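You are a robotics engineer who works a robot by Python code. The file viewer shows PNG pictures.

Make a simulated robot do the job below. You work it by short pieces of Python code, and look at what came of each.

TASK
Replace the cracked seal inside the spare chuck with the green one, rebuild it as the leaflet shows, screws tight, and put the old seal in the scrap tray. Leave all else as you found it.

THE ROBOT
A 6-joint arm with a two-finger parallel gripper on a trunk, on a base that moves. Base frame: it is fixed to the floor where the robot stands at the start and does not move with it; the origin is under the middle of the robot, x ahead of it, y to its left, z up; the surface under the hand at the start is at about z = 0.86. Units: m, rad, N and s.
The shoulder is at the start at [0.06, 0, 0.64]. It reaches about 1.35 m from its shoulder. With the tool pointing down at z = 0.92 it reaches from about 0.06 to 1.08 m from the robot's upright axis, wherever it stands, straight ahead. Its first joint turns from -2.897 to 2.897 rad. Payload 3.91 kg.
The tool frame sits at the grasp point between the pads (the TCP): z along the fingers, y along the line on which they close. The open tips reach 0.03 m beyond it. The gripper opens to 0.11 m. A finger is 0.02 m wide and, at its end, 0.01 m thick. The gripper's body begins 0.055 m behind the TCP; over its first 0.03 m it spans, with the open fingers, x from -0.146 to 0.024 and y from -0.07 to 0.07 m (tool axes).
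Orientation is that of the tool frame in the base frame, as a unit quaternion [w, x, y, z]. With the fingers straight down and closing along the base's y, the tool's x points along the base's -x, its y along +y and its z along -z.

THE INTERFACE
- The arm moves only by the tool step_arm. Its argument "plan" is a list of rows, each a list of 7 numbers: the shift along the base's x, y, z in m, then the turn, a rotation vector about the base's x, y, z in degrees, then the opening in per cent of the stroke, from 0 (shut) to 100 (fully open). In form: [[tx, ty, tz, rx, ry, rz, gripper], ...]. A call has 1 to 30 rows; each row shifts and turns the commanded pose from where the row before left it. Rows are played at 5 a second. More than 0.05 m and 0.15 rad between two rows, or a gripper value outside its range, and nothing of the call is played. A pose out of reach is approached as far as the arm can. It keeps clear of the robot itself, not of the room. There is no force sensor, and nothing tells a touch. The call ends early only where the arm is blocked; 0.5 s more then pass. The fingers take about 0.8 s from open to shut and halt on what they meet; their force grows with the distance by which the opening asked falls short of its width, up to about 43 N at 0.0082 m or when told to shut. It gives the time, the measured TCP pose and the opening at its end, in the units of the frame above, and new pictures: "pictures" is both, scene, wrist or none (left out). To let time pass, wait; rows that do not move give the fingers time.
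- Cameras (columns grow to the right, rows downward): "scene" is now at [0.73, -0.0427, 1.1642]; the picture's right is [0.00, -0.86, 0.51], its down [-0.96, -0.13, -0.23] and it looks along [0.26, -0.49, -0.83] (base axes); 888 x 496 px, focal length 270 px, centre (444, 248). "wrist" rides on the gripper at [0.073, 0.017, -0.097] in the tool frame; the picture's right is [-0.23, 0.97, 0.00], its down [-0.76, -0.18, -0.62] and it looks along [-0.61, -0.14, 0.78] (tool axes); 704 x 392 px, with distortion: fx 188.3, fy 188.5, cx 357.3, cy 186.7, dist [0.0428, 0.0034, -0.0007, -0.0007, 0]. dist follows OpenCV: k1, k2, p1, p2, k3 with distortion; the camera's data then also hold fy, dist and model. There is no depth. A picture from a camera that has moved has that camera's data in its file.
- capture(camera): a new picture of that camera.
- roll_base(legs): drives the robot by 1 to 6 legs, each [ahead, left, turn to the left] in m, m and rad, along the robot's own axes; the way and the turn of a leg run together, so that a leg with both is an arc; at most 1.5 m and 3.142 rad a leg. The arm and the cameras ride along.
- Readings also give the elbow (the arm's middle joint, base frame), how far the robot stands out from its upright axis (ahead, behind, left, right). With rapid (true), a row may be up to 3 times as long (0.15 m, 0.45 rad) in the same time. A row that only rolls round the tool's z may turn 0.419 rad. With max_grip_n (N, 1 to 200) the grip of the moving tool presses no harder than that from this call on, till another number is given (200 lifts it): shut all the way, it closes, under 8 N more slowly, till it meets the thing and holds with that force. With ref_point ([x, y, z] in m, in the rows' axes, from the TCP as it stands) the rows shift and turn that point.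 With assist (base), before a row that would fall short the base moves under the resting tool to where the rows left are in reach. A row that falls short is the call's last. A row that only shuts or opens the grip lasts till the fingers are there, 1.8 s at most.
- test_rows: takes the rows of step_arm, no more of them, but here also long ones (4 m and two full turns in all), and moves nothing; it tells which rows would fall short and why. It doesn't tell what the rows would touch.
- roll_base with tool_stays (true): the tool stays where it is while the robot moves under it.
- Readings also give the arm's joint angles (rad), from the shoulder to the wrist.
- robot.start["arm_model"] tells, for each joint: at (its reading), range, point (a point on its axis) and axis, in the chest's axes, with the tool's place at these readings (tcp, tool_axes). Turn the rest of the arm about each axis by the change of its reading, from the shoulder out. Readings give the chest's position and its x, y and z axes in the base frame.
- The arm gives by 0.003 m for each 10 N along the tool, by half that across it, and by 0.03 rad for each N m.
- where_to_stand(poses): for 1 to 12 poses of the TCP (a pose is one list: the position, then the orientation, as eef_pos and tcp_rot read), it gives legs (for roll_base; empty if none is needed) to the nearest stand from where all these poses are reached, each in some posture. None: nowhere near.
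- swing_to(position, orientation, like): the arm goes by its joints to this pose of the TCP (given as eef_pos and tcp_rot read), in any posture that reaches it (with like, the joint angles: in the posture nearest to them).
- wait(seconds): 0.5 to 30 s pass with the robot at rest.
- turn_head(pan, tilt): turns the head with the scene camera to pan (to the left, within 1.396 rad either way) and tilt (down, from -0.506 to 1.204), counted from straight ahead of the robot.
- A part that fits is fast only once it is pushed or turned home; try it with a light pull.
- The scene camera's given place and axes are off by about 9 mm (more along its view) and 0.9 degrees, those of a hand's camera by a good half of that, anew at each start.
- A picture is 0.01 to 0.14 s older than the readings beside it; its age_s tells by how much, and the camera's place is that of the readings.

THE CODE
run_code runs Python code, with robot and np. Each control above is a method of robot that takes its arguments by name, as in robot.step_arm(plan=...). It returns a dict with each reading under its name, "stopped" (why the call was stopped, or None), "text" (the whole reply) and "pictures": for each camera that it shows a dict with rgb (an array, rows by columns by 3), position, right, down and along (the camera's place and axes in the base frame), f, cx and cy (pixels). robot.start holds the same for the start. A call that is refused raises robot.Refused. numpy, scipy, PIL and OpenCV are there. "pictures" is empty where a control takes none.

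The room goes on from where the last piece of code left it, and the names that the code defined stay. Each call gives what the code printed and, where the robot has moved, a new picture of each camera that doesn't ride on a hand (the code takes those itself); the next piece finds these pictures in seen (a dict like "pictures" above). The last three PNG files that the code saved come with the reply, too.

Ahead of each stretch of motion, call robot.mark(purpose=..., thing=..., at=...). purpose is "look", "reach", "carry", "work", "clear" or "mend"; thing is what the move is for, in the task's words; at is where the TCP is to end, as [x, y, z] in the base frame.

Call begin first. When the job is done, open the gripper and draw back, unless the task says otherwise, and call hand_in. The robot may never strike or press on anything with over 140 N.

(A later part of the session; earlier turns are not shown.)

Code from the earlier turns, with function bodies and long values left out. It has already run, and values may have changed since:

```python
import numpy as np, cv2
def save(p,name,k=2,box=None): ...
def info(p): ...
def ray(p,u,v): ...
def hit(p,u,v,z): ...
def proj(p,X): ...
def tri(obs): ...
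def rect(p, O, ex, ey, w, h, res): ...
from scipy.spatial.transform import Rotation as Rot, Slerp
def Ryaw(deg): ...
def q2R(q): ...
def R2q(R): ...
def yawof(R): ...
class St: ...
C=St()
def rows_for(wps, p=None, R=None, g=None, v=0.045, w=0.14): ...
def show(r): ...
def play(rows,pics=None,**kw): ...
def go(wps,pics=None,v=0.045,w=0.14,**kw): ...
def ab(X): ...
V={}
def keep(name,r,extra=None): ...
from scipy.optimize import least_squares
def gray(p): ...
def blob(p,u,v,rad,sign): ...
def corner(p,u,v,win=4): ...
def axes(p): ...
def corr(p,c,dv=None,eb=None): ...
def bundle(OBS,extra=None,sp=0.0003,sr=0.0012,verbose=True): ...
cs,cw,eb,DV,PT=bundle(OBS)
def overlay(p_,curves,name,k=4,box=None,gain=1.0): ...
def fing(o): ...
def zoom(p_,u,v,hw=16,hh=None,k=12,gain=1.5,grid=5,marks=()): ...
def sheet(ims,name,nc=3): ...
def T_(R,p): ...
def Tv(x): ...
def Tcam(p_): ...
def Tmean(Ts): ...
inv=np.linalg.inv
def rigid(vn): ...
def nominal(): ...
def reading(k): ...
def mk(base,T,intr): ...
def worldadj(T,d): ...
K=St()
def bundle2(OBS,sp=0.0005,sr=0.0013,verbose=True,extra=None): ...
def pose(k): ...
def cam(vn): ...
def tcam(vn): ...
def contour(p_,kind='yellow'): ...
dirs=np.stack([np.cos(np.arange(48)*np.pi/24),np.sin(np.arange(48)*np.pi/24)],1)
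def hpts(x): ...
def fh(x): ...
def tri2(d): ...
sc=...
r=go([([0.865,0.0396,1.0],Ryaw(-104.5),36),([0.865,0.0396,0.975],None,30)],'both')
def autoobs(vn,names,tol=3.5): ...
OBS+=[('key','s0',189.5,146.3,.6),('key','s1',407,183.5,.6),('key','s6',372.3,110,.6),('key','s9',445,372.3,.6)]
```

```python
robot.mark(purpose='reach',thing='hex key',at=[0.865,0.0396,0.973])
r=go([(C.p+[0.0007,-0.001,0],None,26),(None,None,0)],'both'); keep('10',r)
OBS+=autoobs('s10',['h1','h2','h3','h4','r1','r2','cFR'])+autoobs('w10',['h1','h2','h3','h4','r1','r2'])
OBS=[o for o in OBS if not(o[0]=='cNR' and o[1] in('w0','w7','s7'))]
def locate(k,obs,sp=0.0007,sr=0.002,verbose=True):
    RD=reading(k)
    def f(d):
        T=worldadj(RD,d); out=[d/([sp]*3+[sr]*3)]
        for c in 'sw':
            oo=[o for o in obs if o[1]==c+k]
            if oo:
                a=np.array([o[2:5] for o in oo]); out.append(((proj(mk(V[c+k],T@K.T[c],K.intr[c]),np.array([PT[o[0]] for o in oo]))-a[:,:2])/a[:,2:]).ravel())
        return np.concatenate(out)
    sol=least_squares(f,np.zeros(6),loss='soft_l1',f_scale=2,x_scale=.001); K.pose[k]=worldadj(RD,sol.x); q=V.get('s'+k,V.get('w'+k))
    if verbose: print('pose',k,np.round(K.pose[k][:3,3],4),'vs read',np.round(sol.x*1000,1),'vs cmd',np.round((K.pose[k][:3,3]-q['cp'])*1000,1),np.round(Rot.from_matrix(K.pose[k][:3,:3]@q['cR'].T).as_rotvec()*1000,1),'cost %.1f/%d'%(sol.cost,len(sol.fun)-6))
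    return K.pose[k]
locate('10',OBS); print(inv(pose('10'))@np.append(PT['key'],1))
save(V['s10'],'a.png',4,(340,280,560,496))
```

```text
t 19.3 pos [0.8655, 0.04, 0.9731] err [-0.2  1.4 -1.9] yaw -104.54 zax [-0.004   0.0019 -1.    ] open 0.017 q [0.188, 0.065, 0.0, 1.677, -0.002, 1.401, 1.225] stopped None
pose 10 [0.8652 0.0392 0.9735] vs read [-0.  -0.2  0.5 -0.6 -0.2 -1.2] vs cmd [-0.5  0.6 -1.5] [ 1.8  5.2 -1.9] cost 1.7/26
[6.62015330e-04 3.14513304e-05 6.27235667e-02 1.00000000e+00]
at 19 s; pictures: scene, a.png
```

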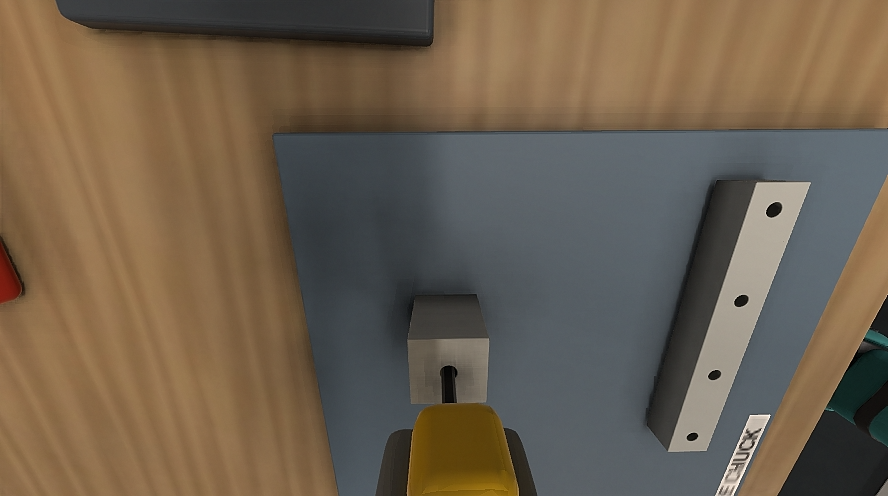

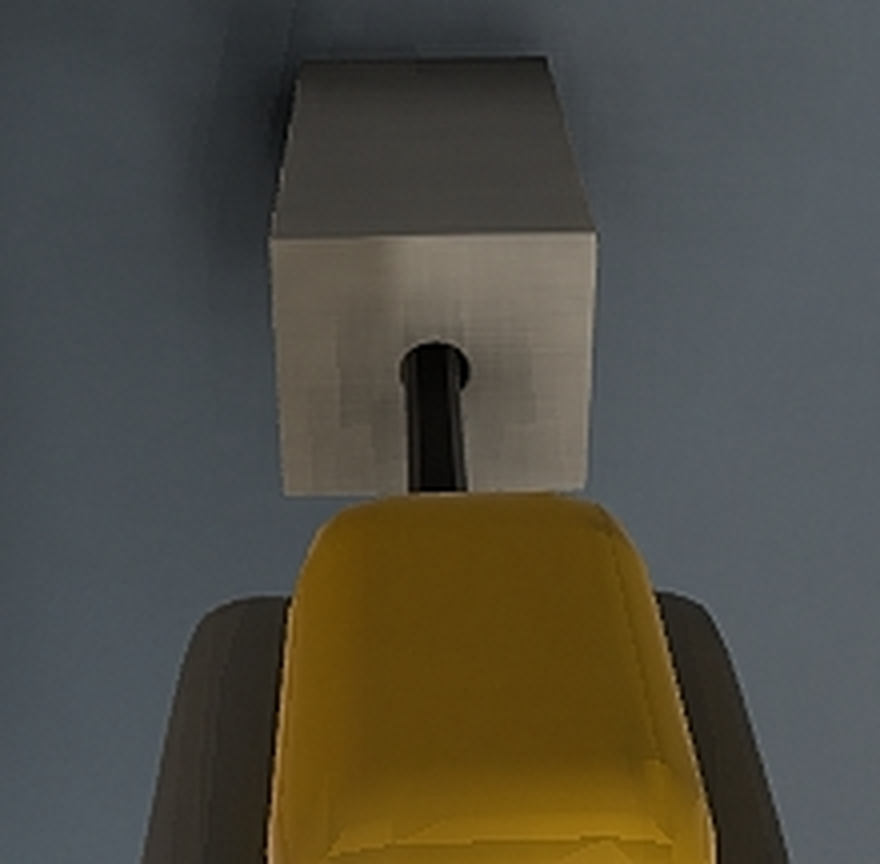

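```python
robot.mark(purpose='carry',thing='hex key',at=[0.895,-0.105,1.035])
r=go([(C.p+[0,0,0.05],None,None,0.025),([0.875,0.0,1.04],None,None),([0.895,-0.108,1.035],None,None)],'both'); keep('11',r)
save(V['s11'],'a.png',2);save(V['w11'],'b.png',2)
```

```text
t 21.0 pos [0.8938, -0.1051, 1.0352] err [-1.2  2.9  0.2] yaw -104.54 zax [-4.4e-03 -9.0e-04 -1.0e+00] open 0.0171 q [0.326, 0.255, 0.0, 1.321, -0.003, 1.562, 1.084] stopped None
at 21 s; pictures: scene, a.png, b.png
```

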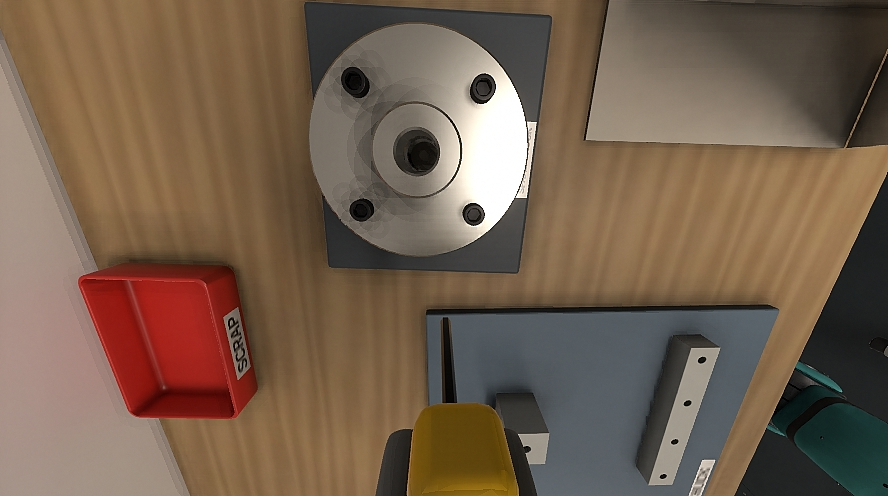

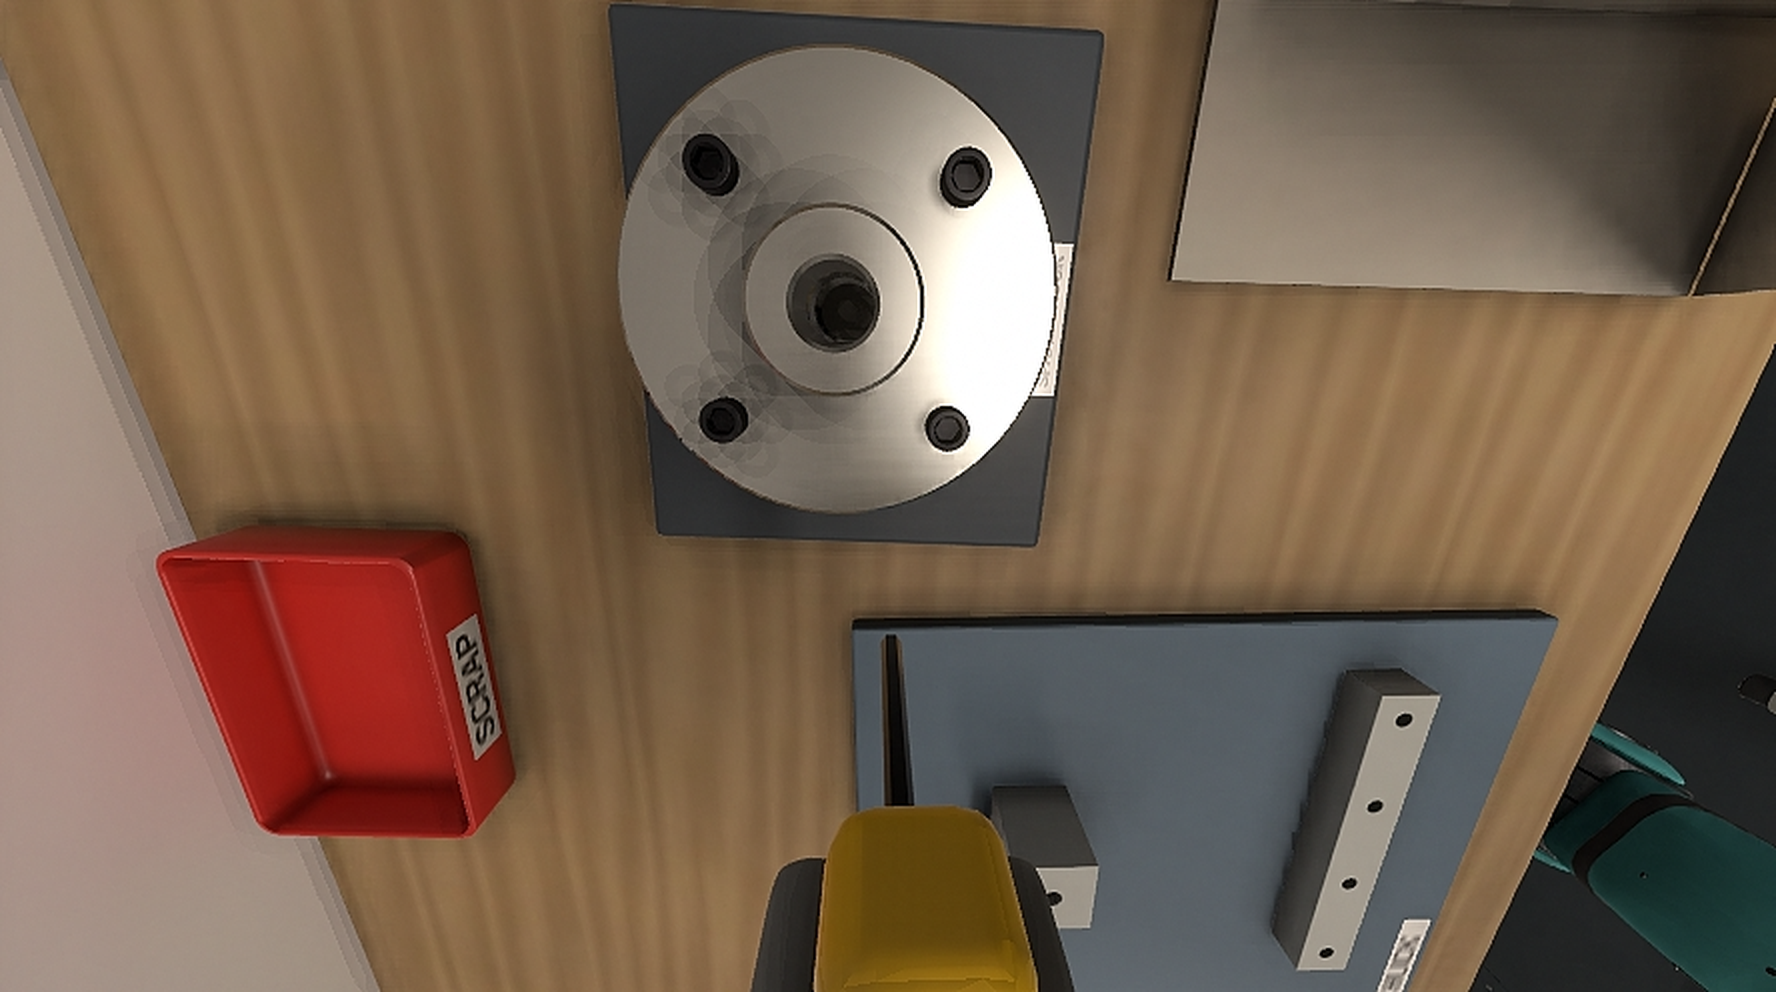

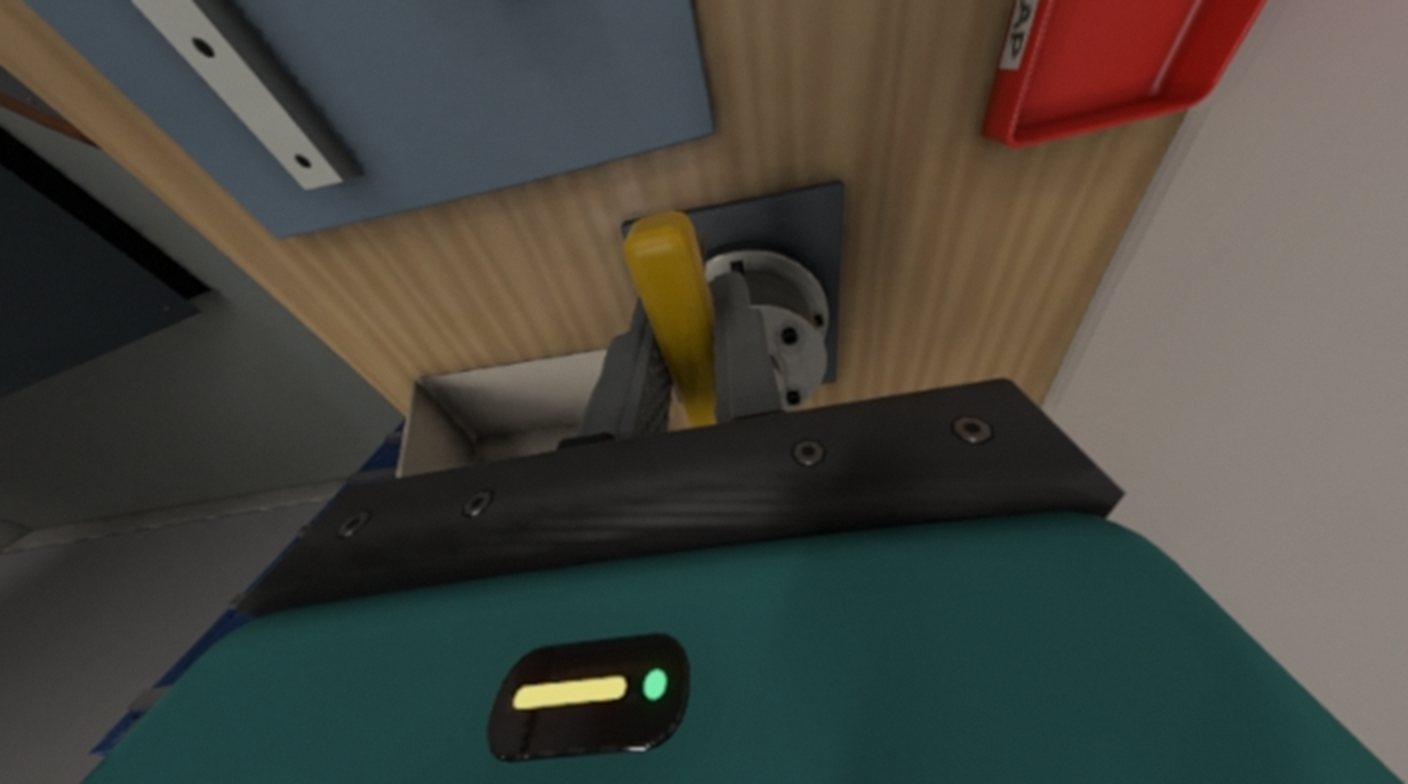

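```python
def avg(vn,n=8):
    c='scene' if vn[0]=='s' else 'wrist'
    ims=[]
    for i in range(n):
        p_=robot.capture(camera=c)['pictures'][c]; ims.append(p_['rgb'].astype(float))
    m=np.mean(ims,0); print('noise',np.std(ims,0).mean(),'diff to first',np.abs(m-V[vn]['rgb']).mean(),np.round(p_['position']-V[vn]['position'],4))
    return m
m=avg('s11'); V['s11b']=dict(V['s11'],rgb=np.round(m).astype(np.uint8))
q=V.pop('s11b')
sheet([zoom(q,u,v,20,20,18,2.2) for u,v in[(355,81),(483,88),(361,210),(473,214)]],'a.png',2)
sheet([zoom(V['s11'],447,362,25,55,10,1.8),zoom(V['s10'],447,362,25,55,10,1.8)],'b.png')
```

```text
noise 0.7232784256175426 diff to first 0.6770174912816042 [0. 0. 0.]
at 21 s; pictures: a.png, b.png
```

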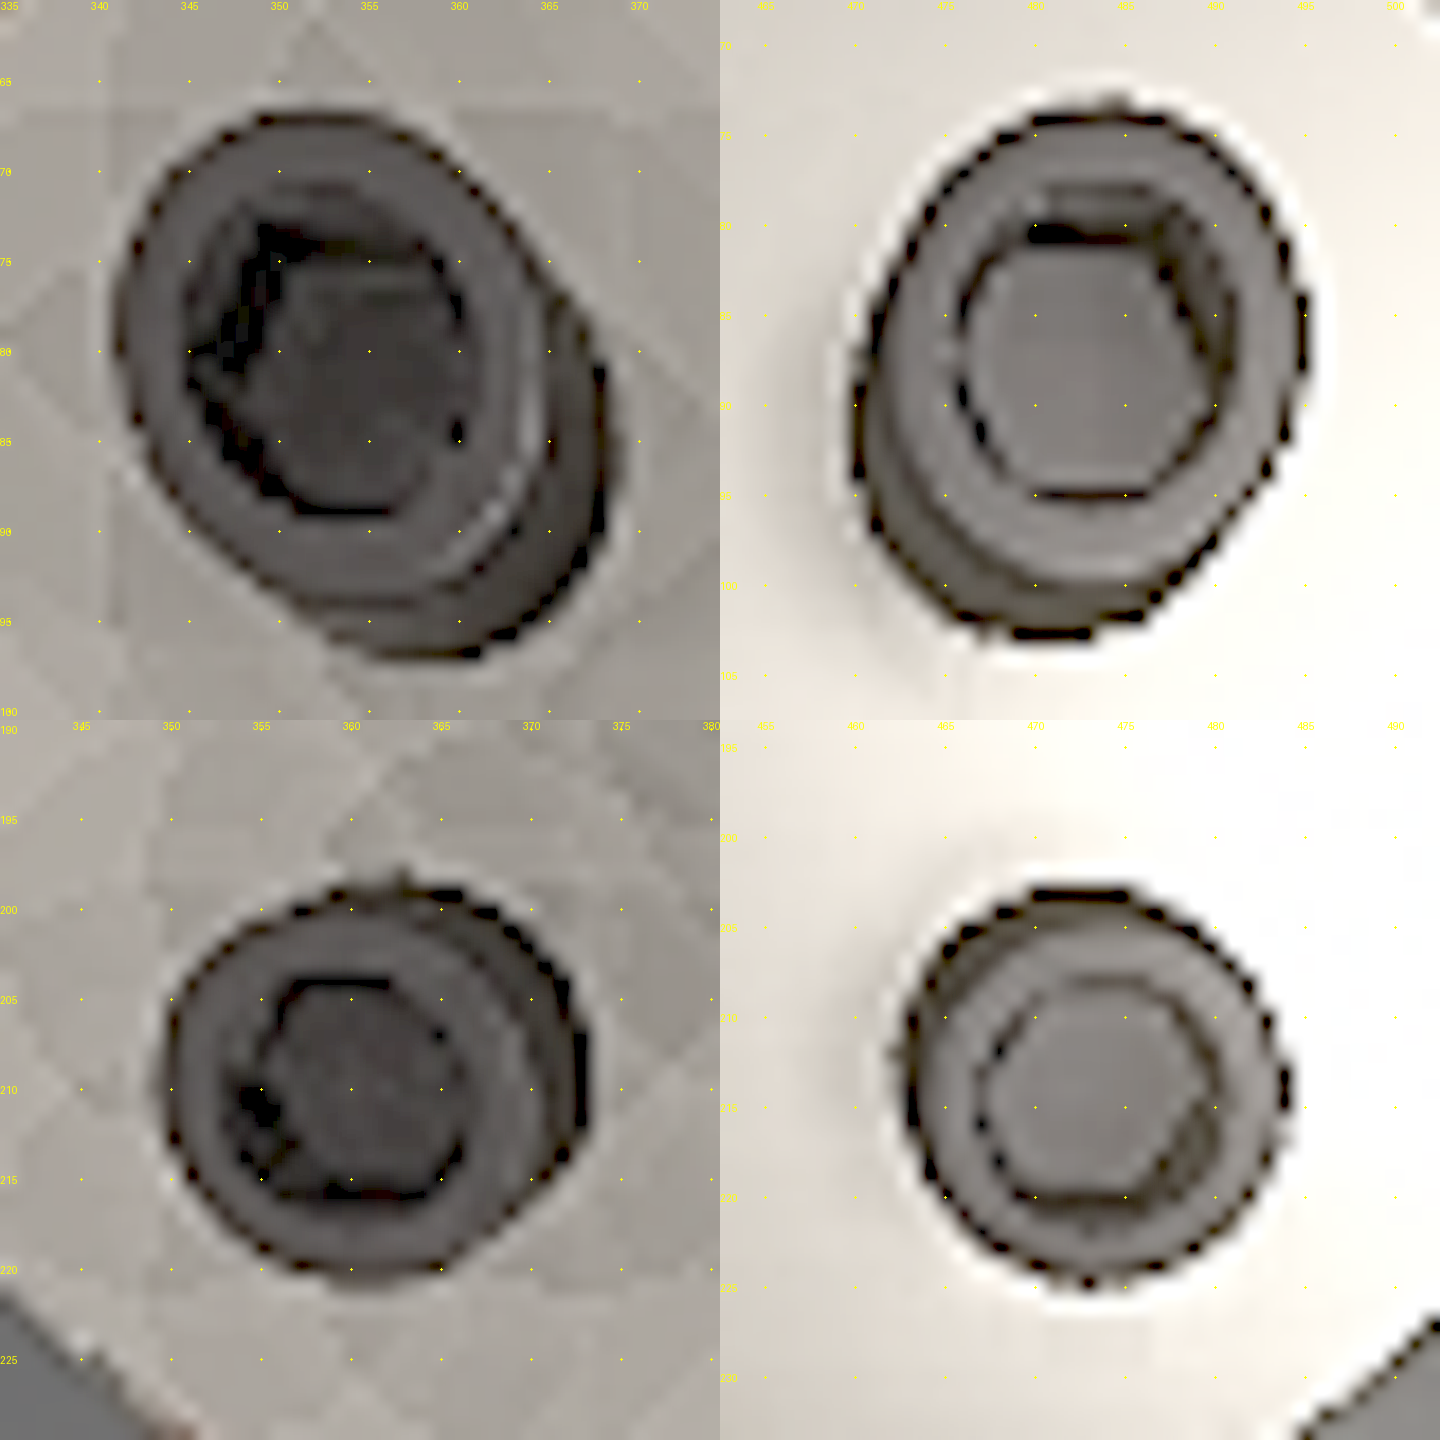

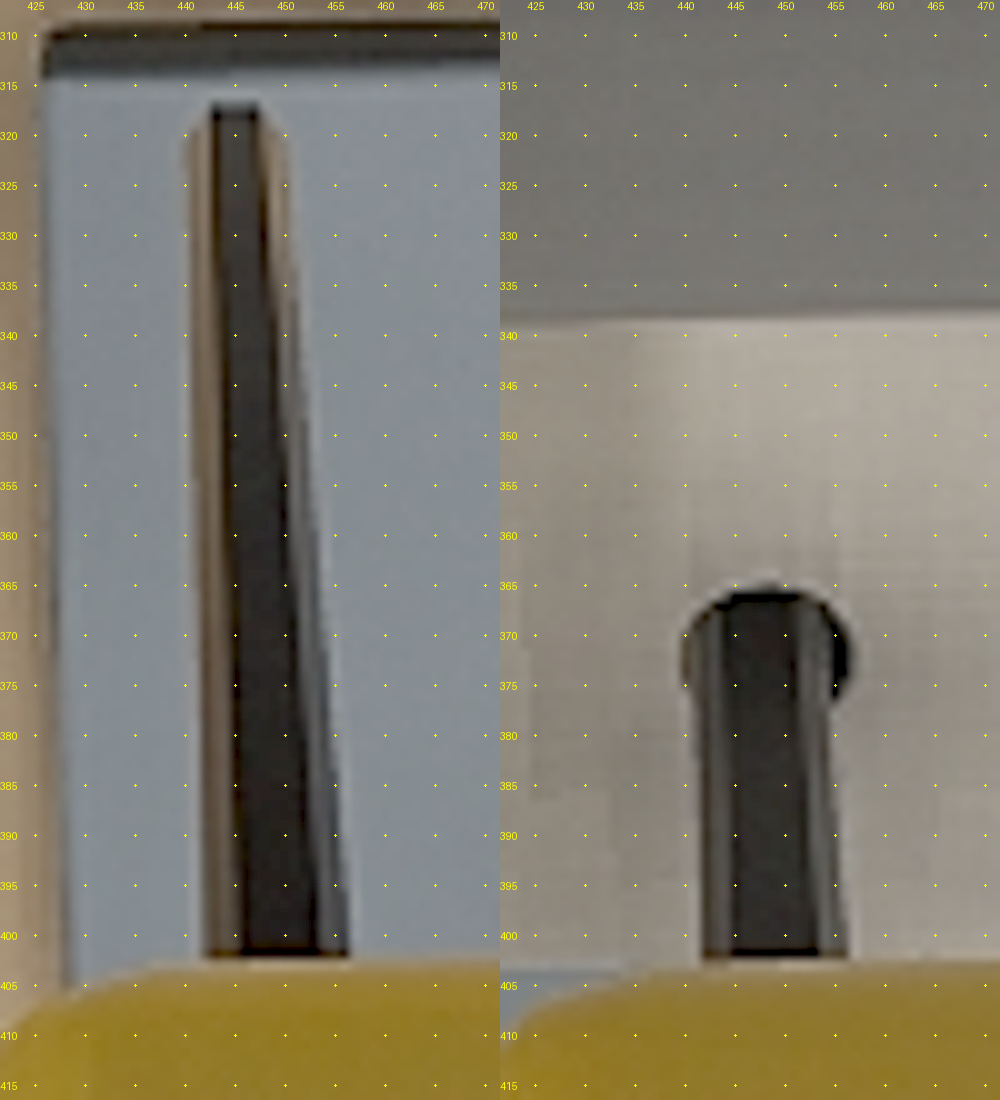

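```python
from scipy.ndimage import map_coordinates, gaussian_filter
OBS+=autoobs('s11',['h1','h2','h3','h4','r1','r2'])+autoobs('w11',['h3','h4','r2'])+[('key','s11',*blob(V['s11'],527,449,6,-1),.4)]
locate('11',OBS)
ang=np.arange(72)*np.pi/36
def circ(c,r,n=72):
    a=np.arange(n)*2*np.pi/n; return np.array(c)+r*np.stack([np.cos(a),np.sin(a),0*a],1)
def darkhull(p_,u,v,rad,frac=0.5,up=8):
    g=gray(p_); r_=int(rad)+2; x0,y0=int(round(u))-r_,int(round(v))-r_
    if x0<0 or y0<0 or x0+2*r_+1>g.shape[1] or y0+2*r_+1>g.shape[0]: return None
    P=cv2.resize(g[y0:y0+2*r_+1,x0:x0+2*r_+1],None,fx=up,fy=up,interpolation=cv2.INTER_LINEAR)
    yy,xx=np.mgrid[:P.shape[0],:P.shape[1]]; xx=(xx+.5)/up-.5+x0; yy=(yy+.5)/up-.5+y0; rr=np.hypot(xx-u,yy-v)
    bg=np.percentile(P[(rr>rad-1.5)&(rr<rad)],35); fg=np.percentile(P[rr<rad*0.6],25)
    m=((P<fg+(bg-fg)*frac)&(rr<rad)).astype(np.uint8)
    c=max(cv2.findContours(m,cv2.RETR_EXTERNAL,cv2.CHAIN_APPROX_NONE)[0],key=cv2.contourArea)[:,0]
    return (c+.5)/up-.5+[x0,y0]
d24=dirs[::2]
SC0={'A':(.9114,-.1759),'B':(.8949,-.2216),'C':(.8649,-.1621),'D':(.8487,-.2085)}
SH={}
for n,vn,u,v,rad in [('A','s11',361.5,209.5,16),('B','s11',355,82,20),('C','s11',473.5,214,15),('D','s11',482.5,88.5,19),('A','s0',448,151.3,8),('C','s0',436.5,187.3,8),('D','s0',474.3,209.5,8),('A','s1',633.5,117.3,10),('C','s1',627.3,162.7,10),('D','s1',684.7,177.5,11),('A','w11',394.8,168,7),('B','w11',396.8,199,5.5)]:
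    SH[n,vn]=(darkhull(V[vn],u,v,rad)@d24.T).max(0)
CM={vn:cam(vn) for vn in('s0','s1','s11','w11')}
def fs(x):
    out=[]
    for (n,vn),h in SH.items():
        c=x[3+2*'ABCD'.index(n):][:2]; P=np.vstack([circ([*c,x[0]],x[2]),circ([*c,x[0]-x[1]],x[2])])
        out.append((proj(CM[vn],P)@d24.T).max(0)-h)
    return np.concatenate(out)
sol=least_squares(fs,[.95,.005,.0043]+[a for n in 'ABCD' for a in SC0[n]],x_scale=.001,loss='soft_l1',f_scale=.5); x=sol.x; print(np.round(x,5)); print({k:round(float(e),2) for k,e in zip(SH,np.sqrt((sol.fun.reshape(len(SH),-1)**2).mean(1)))})
SCR={n:np.array([*x[3+2*i:5+2*i],x[0]]) for i,n in enumerate('ABCD')}; CC=np.mean(list(SCR.values()),0); print(CC,[(round(np.linalg.norm(SCR[n]-CC),5),round(np.degrees(np.arctan2(*(SCR[n]-CC)[1::-1])),2)) for n in 'ABCD'])
O,d=ray(tcam('s11'),445.05,320.3)
for z in(.09,.093,.096,.099,.102): print(np.round(O+d*(z-O[2])/d[2],4))
print(inv(pose('10'))@[.8651,.0398,.971,1],inv(pose('10'))@[.865,.04,.875,1])
```

```text
pose 11 [ 0.8937 -0.1053  1.0367] vs read [-0.2  0.3  1.1 -0.8 -0.9  0.8] vs cmd [-1.3  2.7  1.7] [-2.   4.   0.4] cost 4.7/20
[ 0.94728  0.00517  0.00486  0.91444 -0.17813  0.89945 -0.22678  0.86583
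 -0.16296  0.85072 -0.21164]
{('A', 's11'): 0.23, ('B', 's11'): 0.12, ('C', 's11'): 0.2, ('D', 's11'): 0.23, ('A', 's0'): 0.3, ('C', 's0'): 0.28, ('D', 's0'): 0.18, ('A', 's1'): 0.26, ('C', 's1'): 0.22, ('D', 's1'): 0.18, ('A', 'w11'): 0.6, ('B', 'w11'): 0.62}
[ 0.88261013 -0.19487938  0.9472758 ] [(np.float64(0.03597), np.float64(27.76)), (np.float64(0.03608), np.float64(-62.17)), (np.float64(0.03606), np.float64(117.74)), (np.float64(0.03602), np.float64(-152.27))]
[-0.0077  0.001   0.09  ]
[-0.0058  0.001   0.093 ]
[-0.0039  0.0009  0.096 ]
[-0.002   0.0009  0.099 ]
[-0.      0.0009  0.102 ]
[ 5.28686025e-04 -1.84998829e-04  2.52841122e-03  1.00000000e+00] [6.55419187e-04 1.94864837e-04 9.85278364e-02 1.00000000e+00]
at 21 s; pictures: none, as the robot has not moved
```

```python
TIP=np.array([0.0004,0.0008,0.1028])
def tcp_for(tip,R): return np.array(tip)-R@TIP
Rk=Ryaw(-107.2)
goal=tcp_for(SCR['C']+[0,0,0.006],Rk)
robot.mark(purpose='reach',thing='screw',at=goal.tolist())
r=go([([0.885,-0.125,1.062],Rk,None),(goal+[0,0,0.006],None,None,0.025),(goal,None,None),(None,None,None)],'both'); keep('12',r)
save(V['s12'],'a.png',2);save(V['w12'],'b.png',2)
```

```text
t 23.0 pos [0.8635, -0.1624, 1.0563] err [-1.4  0.7  0.2] yaw -106.99 zax [-5.6e-03  8.0e-04 -1.0e+00] open 0.0171 q [0.407, 0.295, 0.0, 1.229, -0.003, 1.616, 1.049] stopped None
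at 23 s; pictures: scene, a.png, b.png
```

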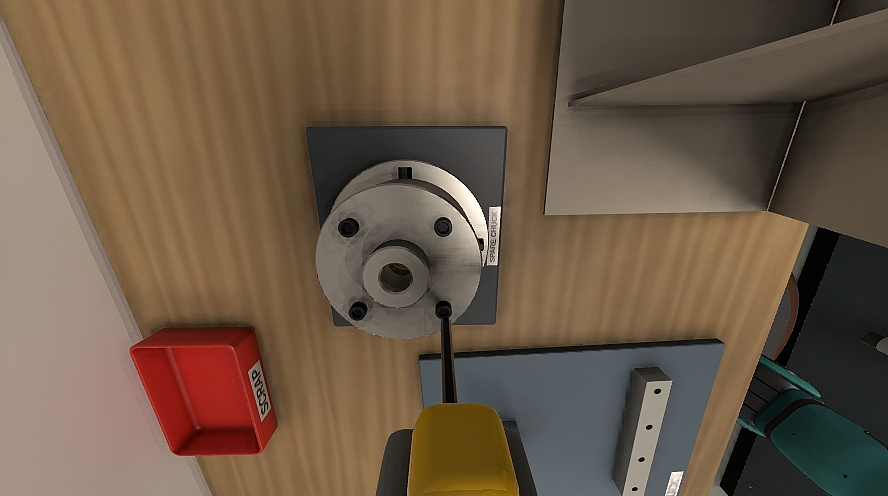

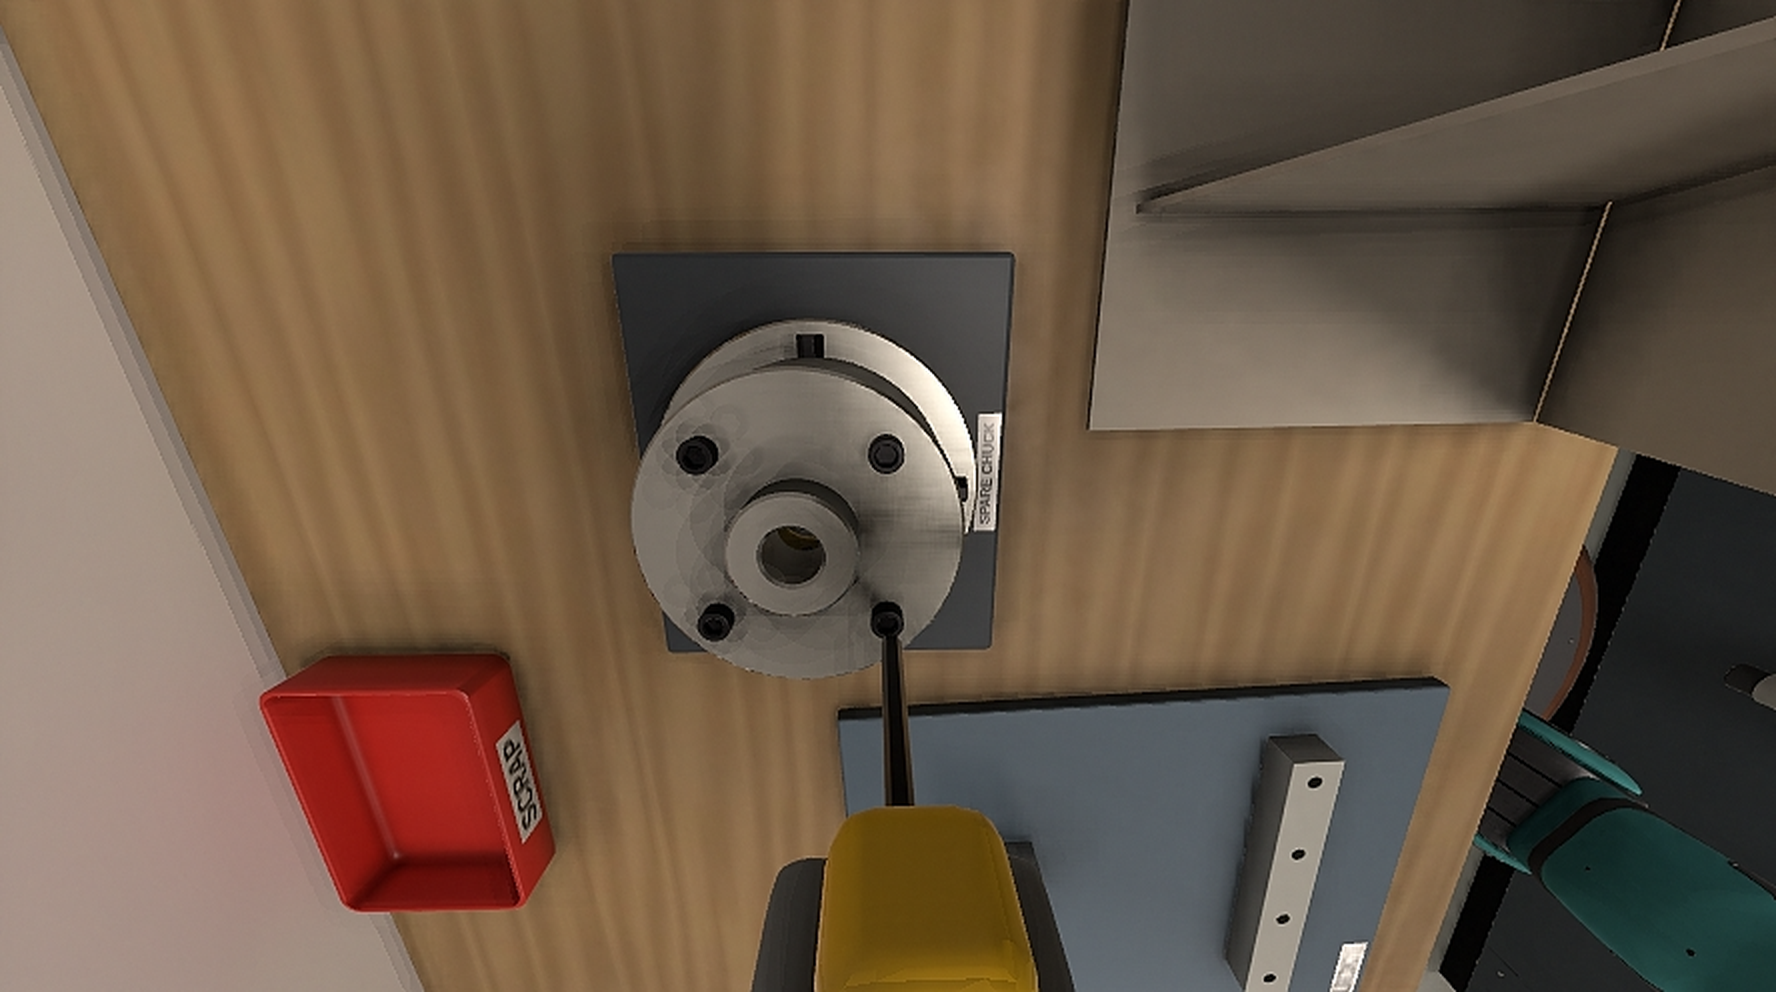

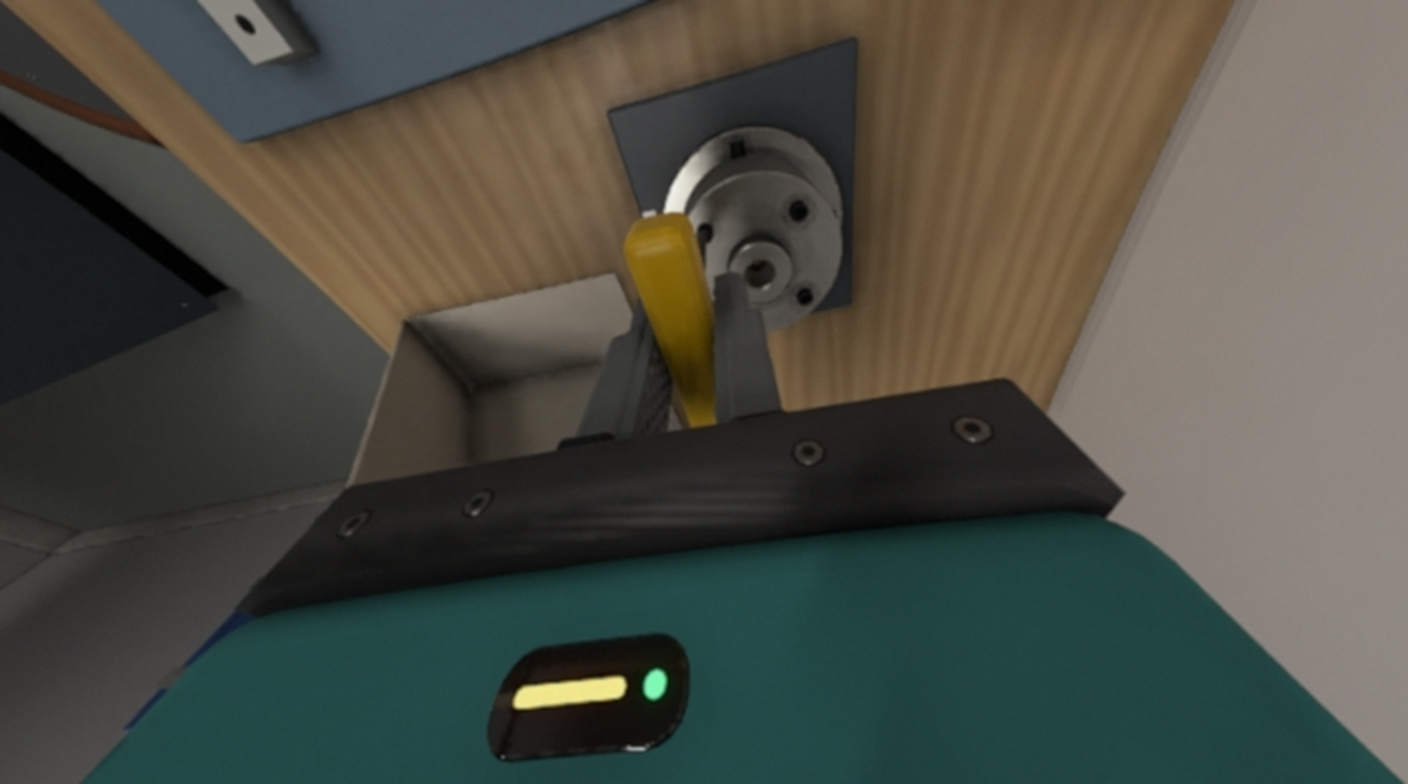

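```python
M=dict(cx=0.8826,cy=-0.1949,phi=np.radians(-17.24),rc=0.048,zc=0.9415,rb=0.018,zb=0.9535,ri=0.0085,rf=0.06,zf=0.895,hp=0.075,zp=0.872,rs=0.00486,zs=0.9473,rbc=0.036)
def ch(M,P):
    P=np.asarray(P,float); c,s=np.cos(M['phi']),np.sin(M['phi'])
    return np.stack([M['cx']+c*P[...,0]-s*P[...,1],M['cy']+s*P[...,0]+c*P[...,1],P[...,2]],-1)
SANG=dict(A=45,B=-45,C=135,D=-135)
def scr(n,z=None,M_=None):
    M_=M_ or M; a=np.radians(SANG[n]); return ch(M_,[M_['rbc']*np.cos(a),M_['rbc']*np.sin(a),M_['zs'] if z is None else z])
def tri3(d): return np.round(tri2(d)[0],4),tri2(d)[1]
for n,d in dict(FR=dict(s11=(305,2.5),s12=(306.5,126.5),w12=(426,151.5),w11=(418,190)),NR=dict(s11=(551.5,15.5),s12=(507.5,126.5),s1=(678,262)),NL=dict(s11=(518,273),s12=(495.5,324.5),s1=(527,223),w12=(304.5,55.5)),FL=dict(s11=(328.5,267),s12=(334,326),s1=(552,118),w12=(428.5,19),w11=(421.5,91.5))).items(): print(n,tri3(d))
print('boss',tri3(dict(s11=(417,150.5),s12=(396,277.5),s1=(667.3,139),s0=(466.5,176.3),w12=(380,136))))
def curves(M,names):
    out={}
    for n in names:
        if n=='cover': out[n]=ch(M,circ([0,0,M['zc']],M['rc'],90))
        if n=='boss': out[n]=ch(M,circ([0,0,M['zb']],M['rb'],48))
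        if n=='bore': out[n]=ch(M,circ([0,0,M['zb']],M['ri'],30))
        if n=='flange': out[n]=ch(M,circ([0,0,M['zf']],M['rf'],90))
        if n=='plate':
            t=np.linspace(-.9,.9,20)*M['hp']; h=M['hp']+0*t; z=M['zp']+0*t
            out[n]=ch(M,np.vstack([np.stack(a,1) for a in[(h,t,z),(-t,h,z),(-h,-t,z),(t,-h,z)]]))
    return out
ALLC=['cover','boss','bore','flange','plate']
ims=[]
for vn in('s11','s12','s1','w12'):
    c=cam(vn); u,v=proj(c,ch(M,[0,0,.91])); ims.append(zoom(V[vn],u,v,*((140,140,3) if vn[0]=='s' else (84,84,5)),1.3,0,[proj(c,P) for P in curves(M,ALLC).values()]))
sheet(ims,'a.png',2)
```

```text
FR (array([ 0.9289, -0.2985,  0.8681]), [0.0003, 0.0017, 0.0005, 0.0014])
NR (array([ 0.7874, -0.2527,  0.8732]), [0.0005, 0.0014, 0.0009])
NL (array([ 0.8363, -0.0929,  0.8706]), [0.0007, 0.0014, 0.0008, 0.0022])
FL (array([ 0.9772, -0.1373,  0.8715]), [0.0011, 0.0008, 0.0008, 0.0012, 0.0009])
boss (array([ 0.8824, -0.1953,  0.9548]), [0.0001, 0.0013, 0.0005, 0.0003, 0.0006])
at 23 s; pictures: a.png
```

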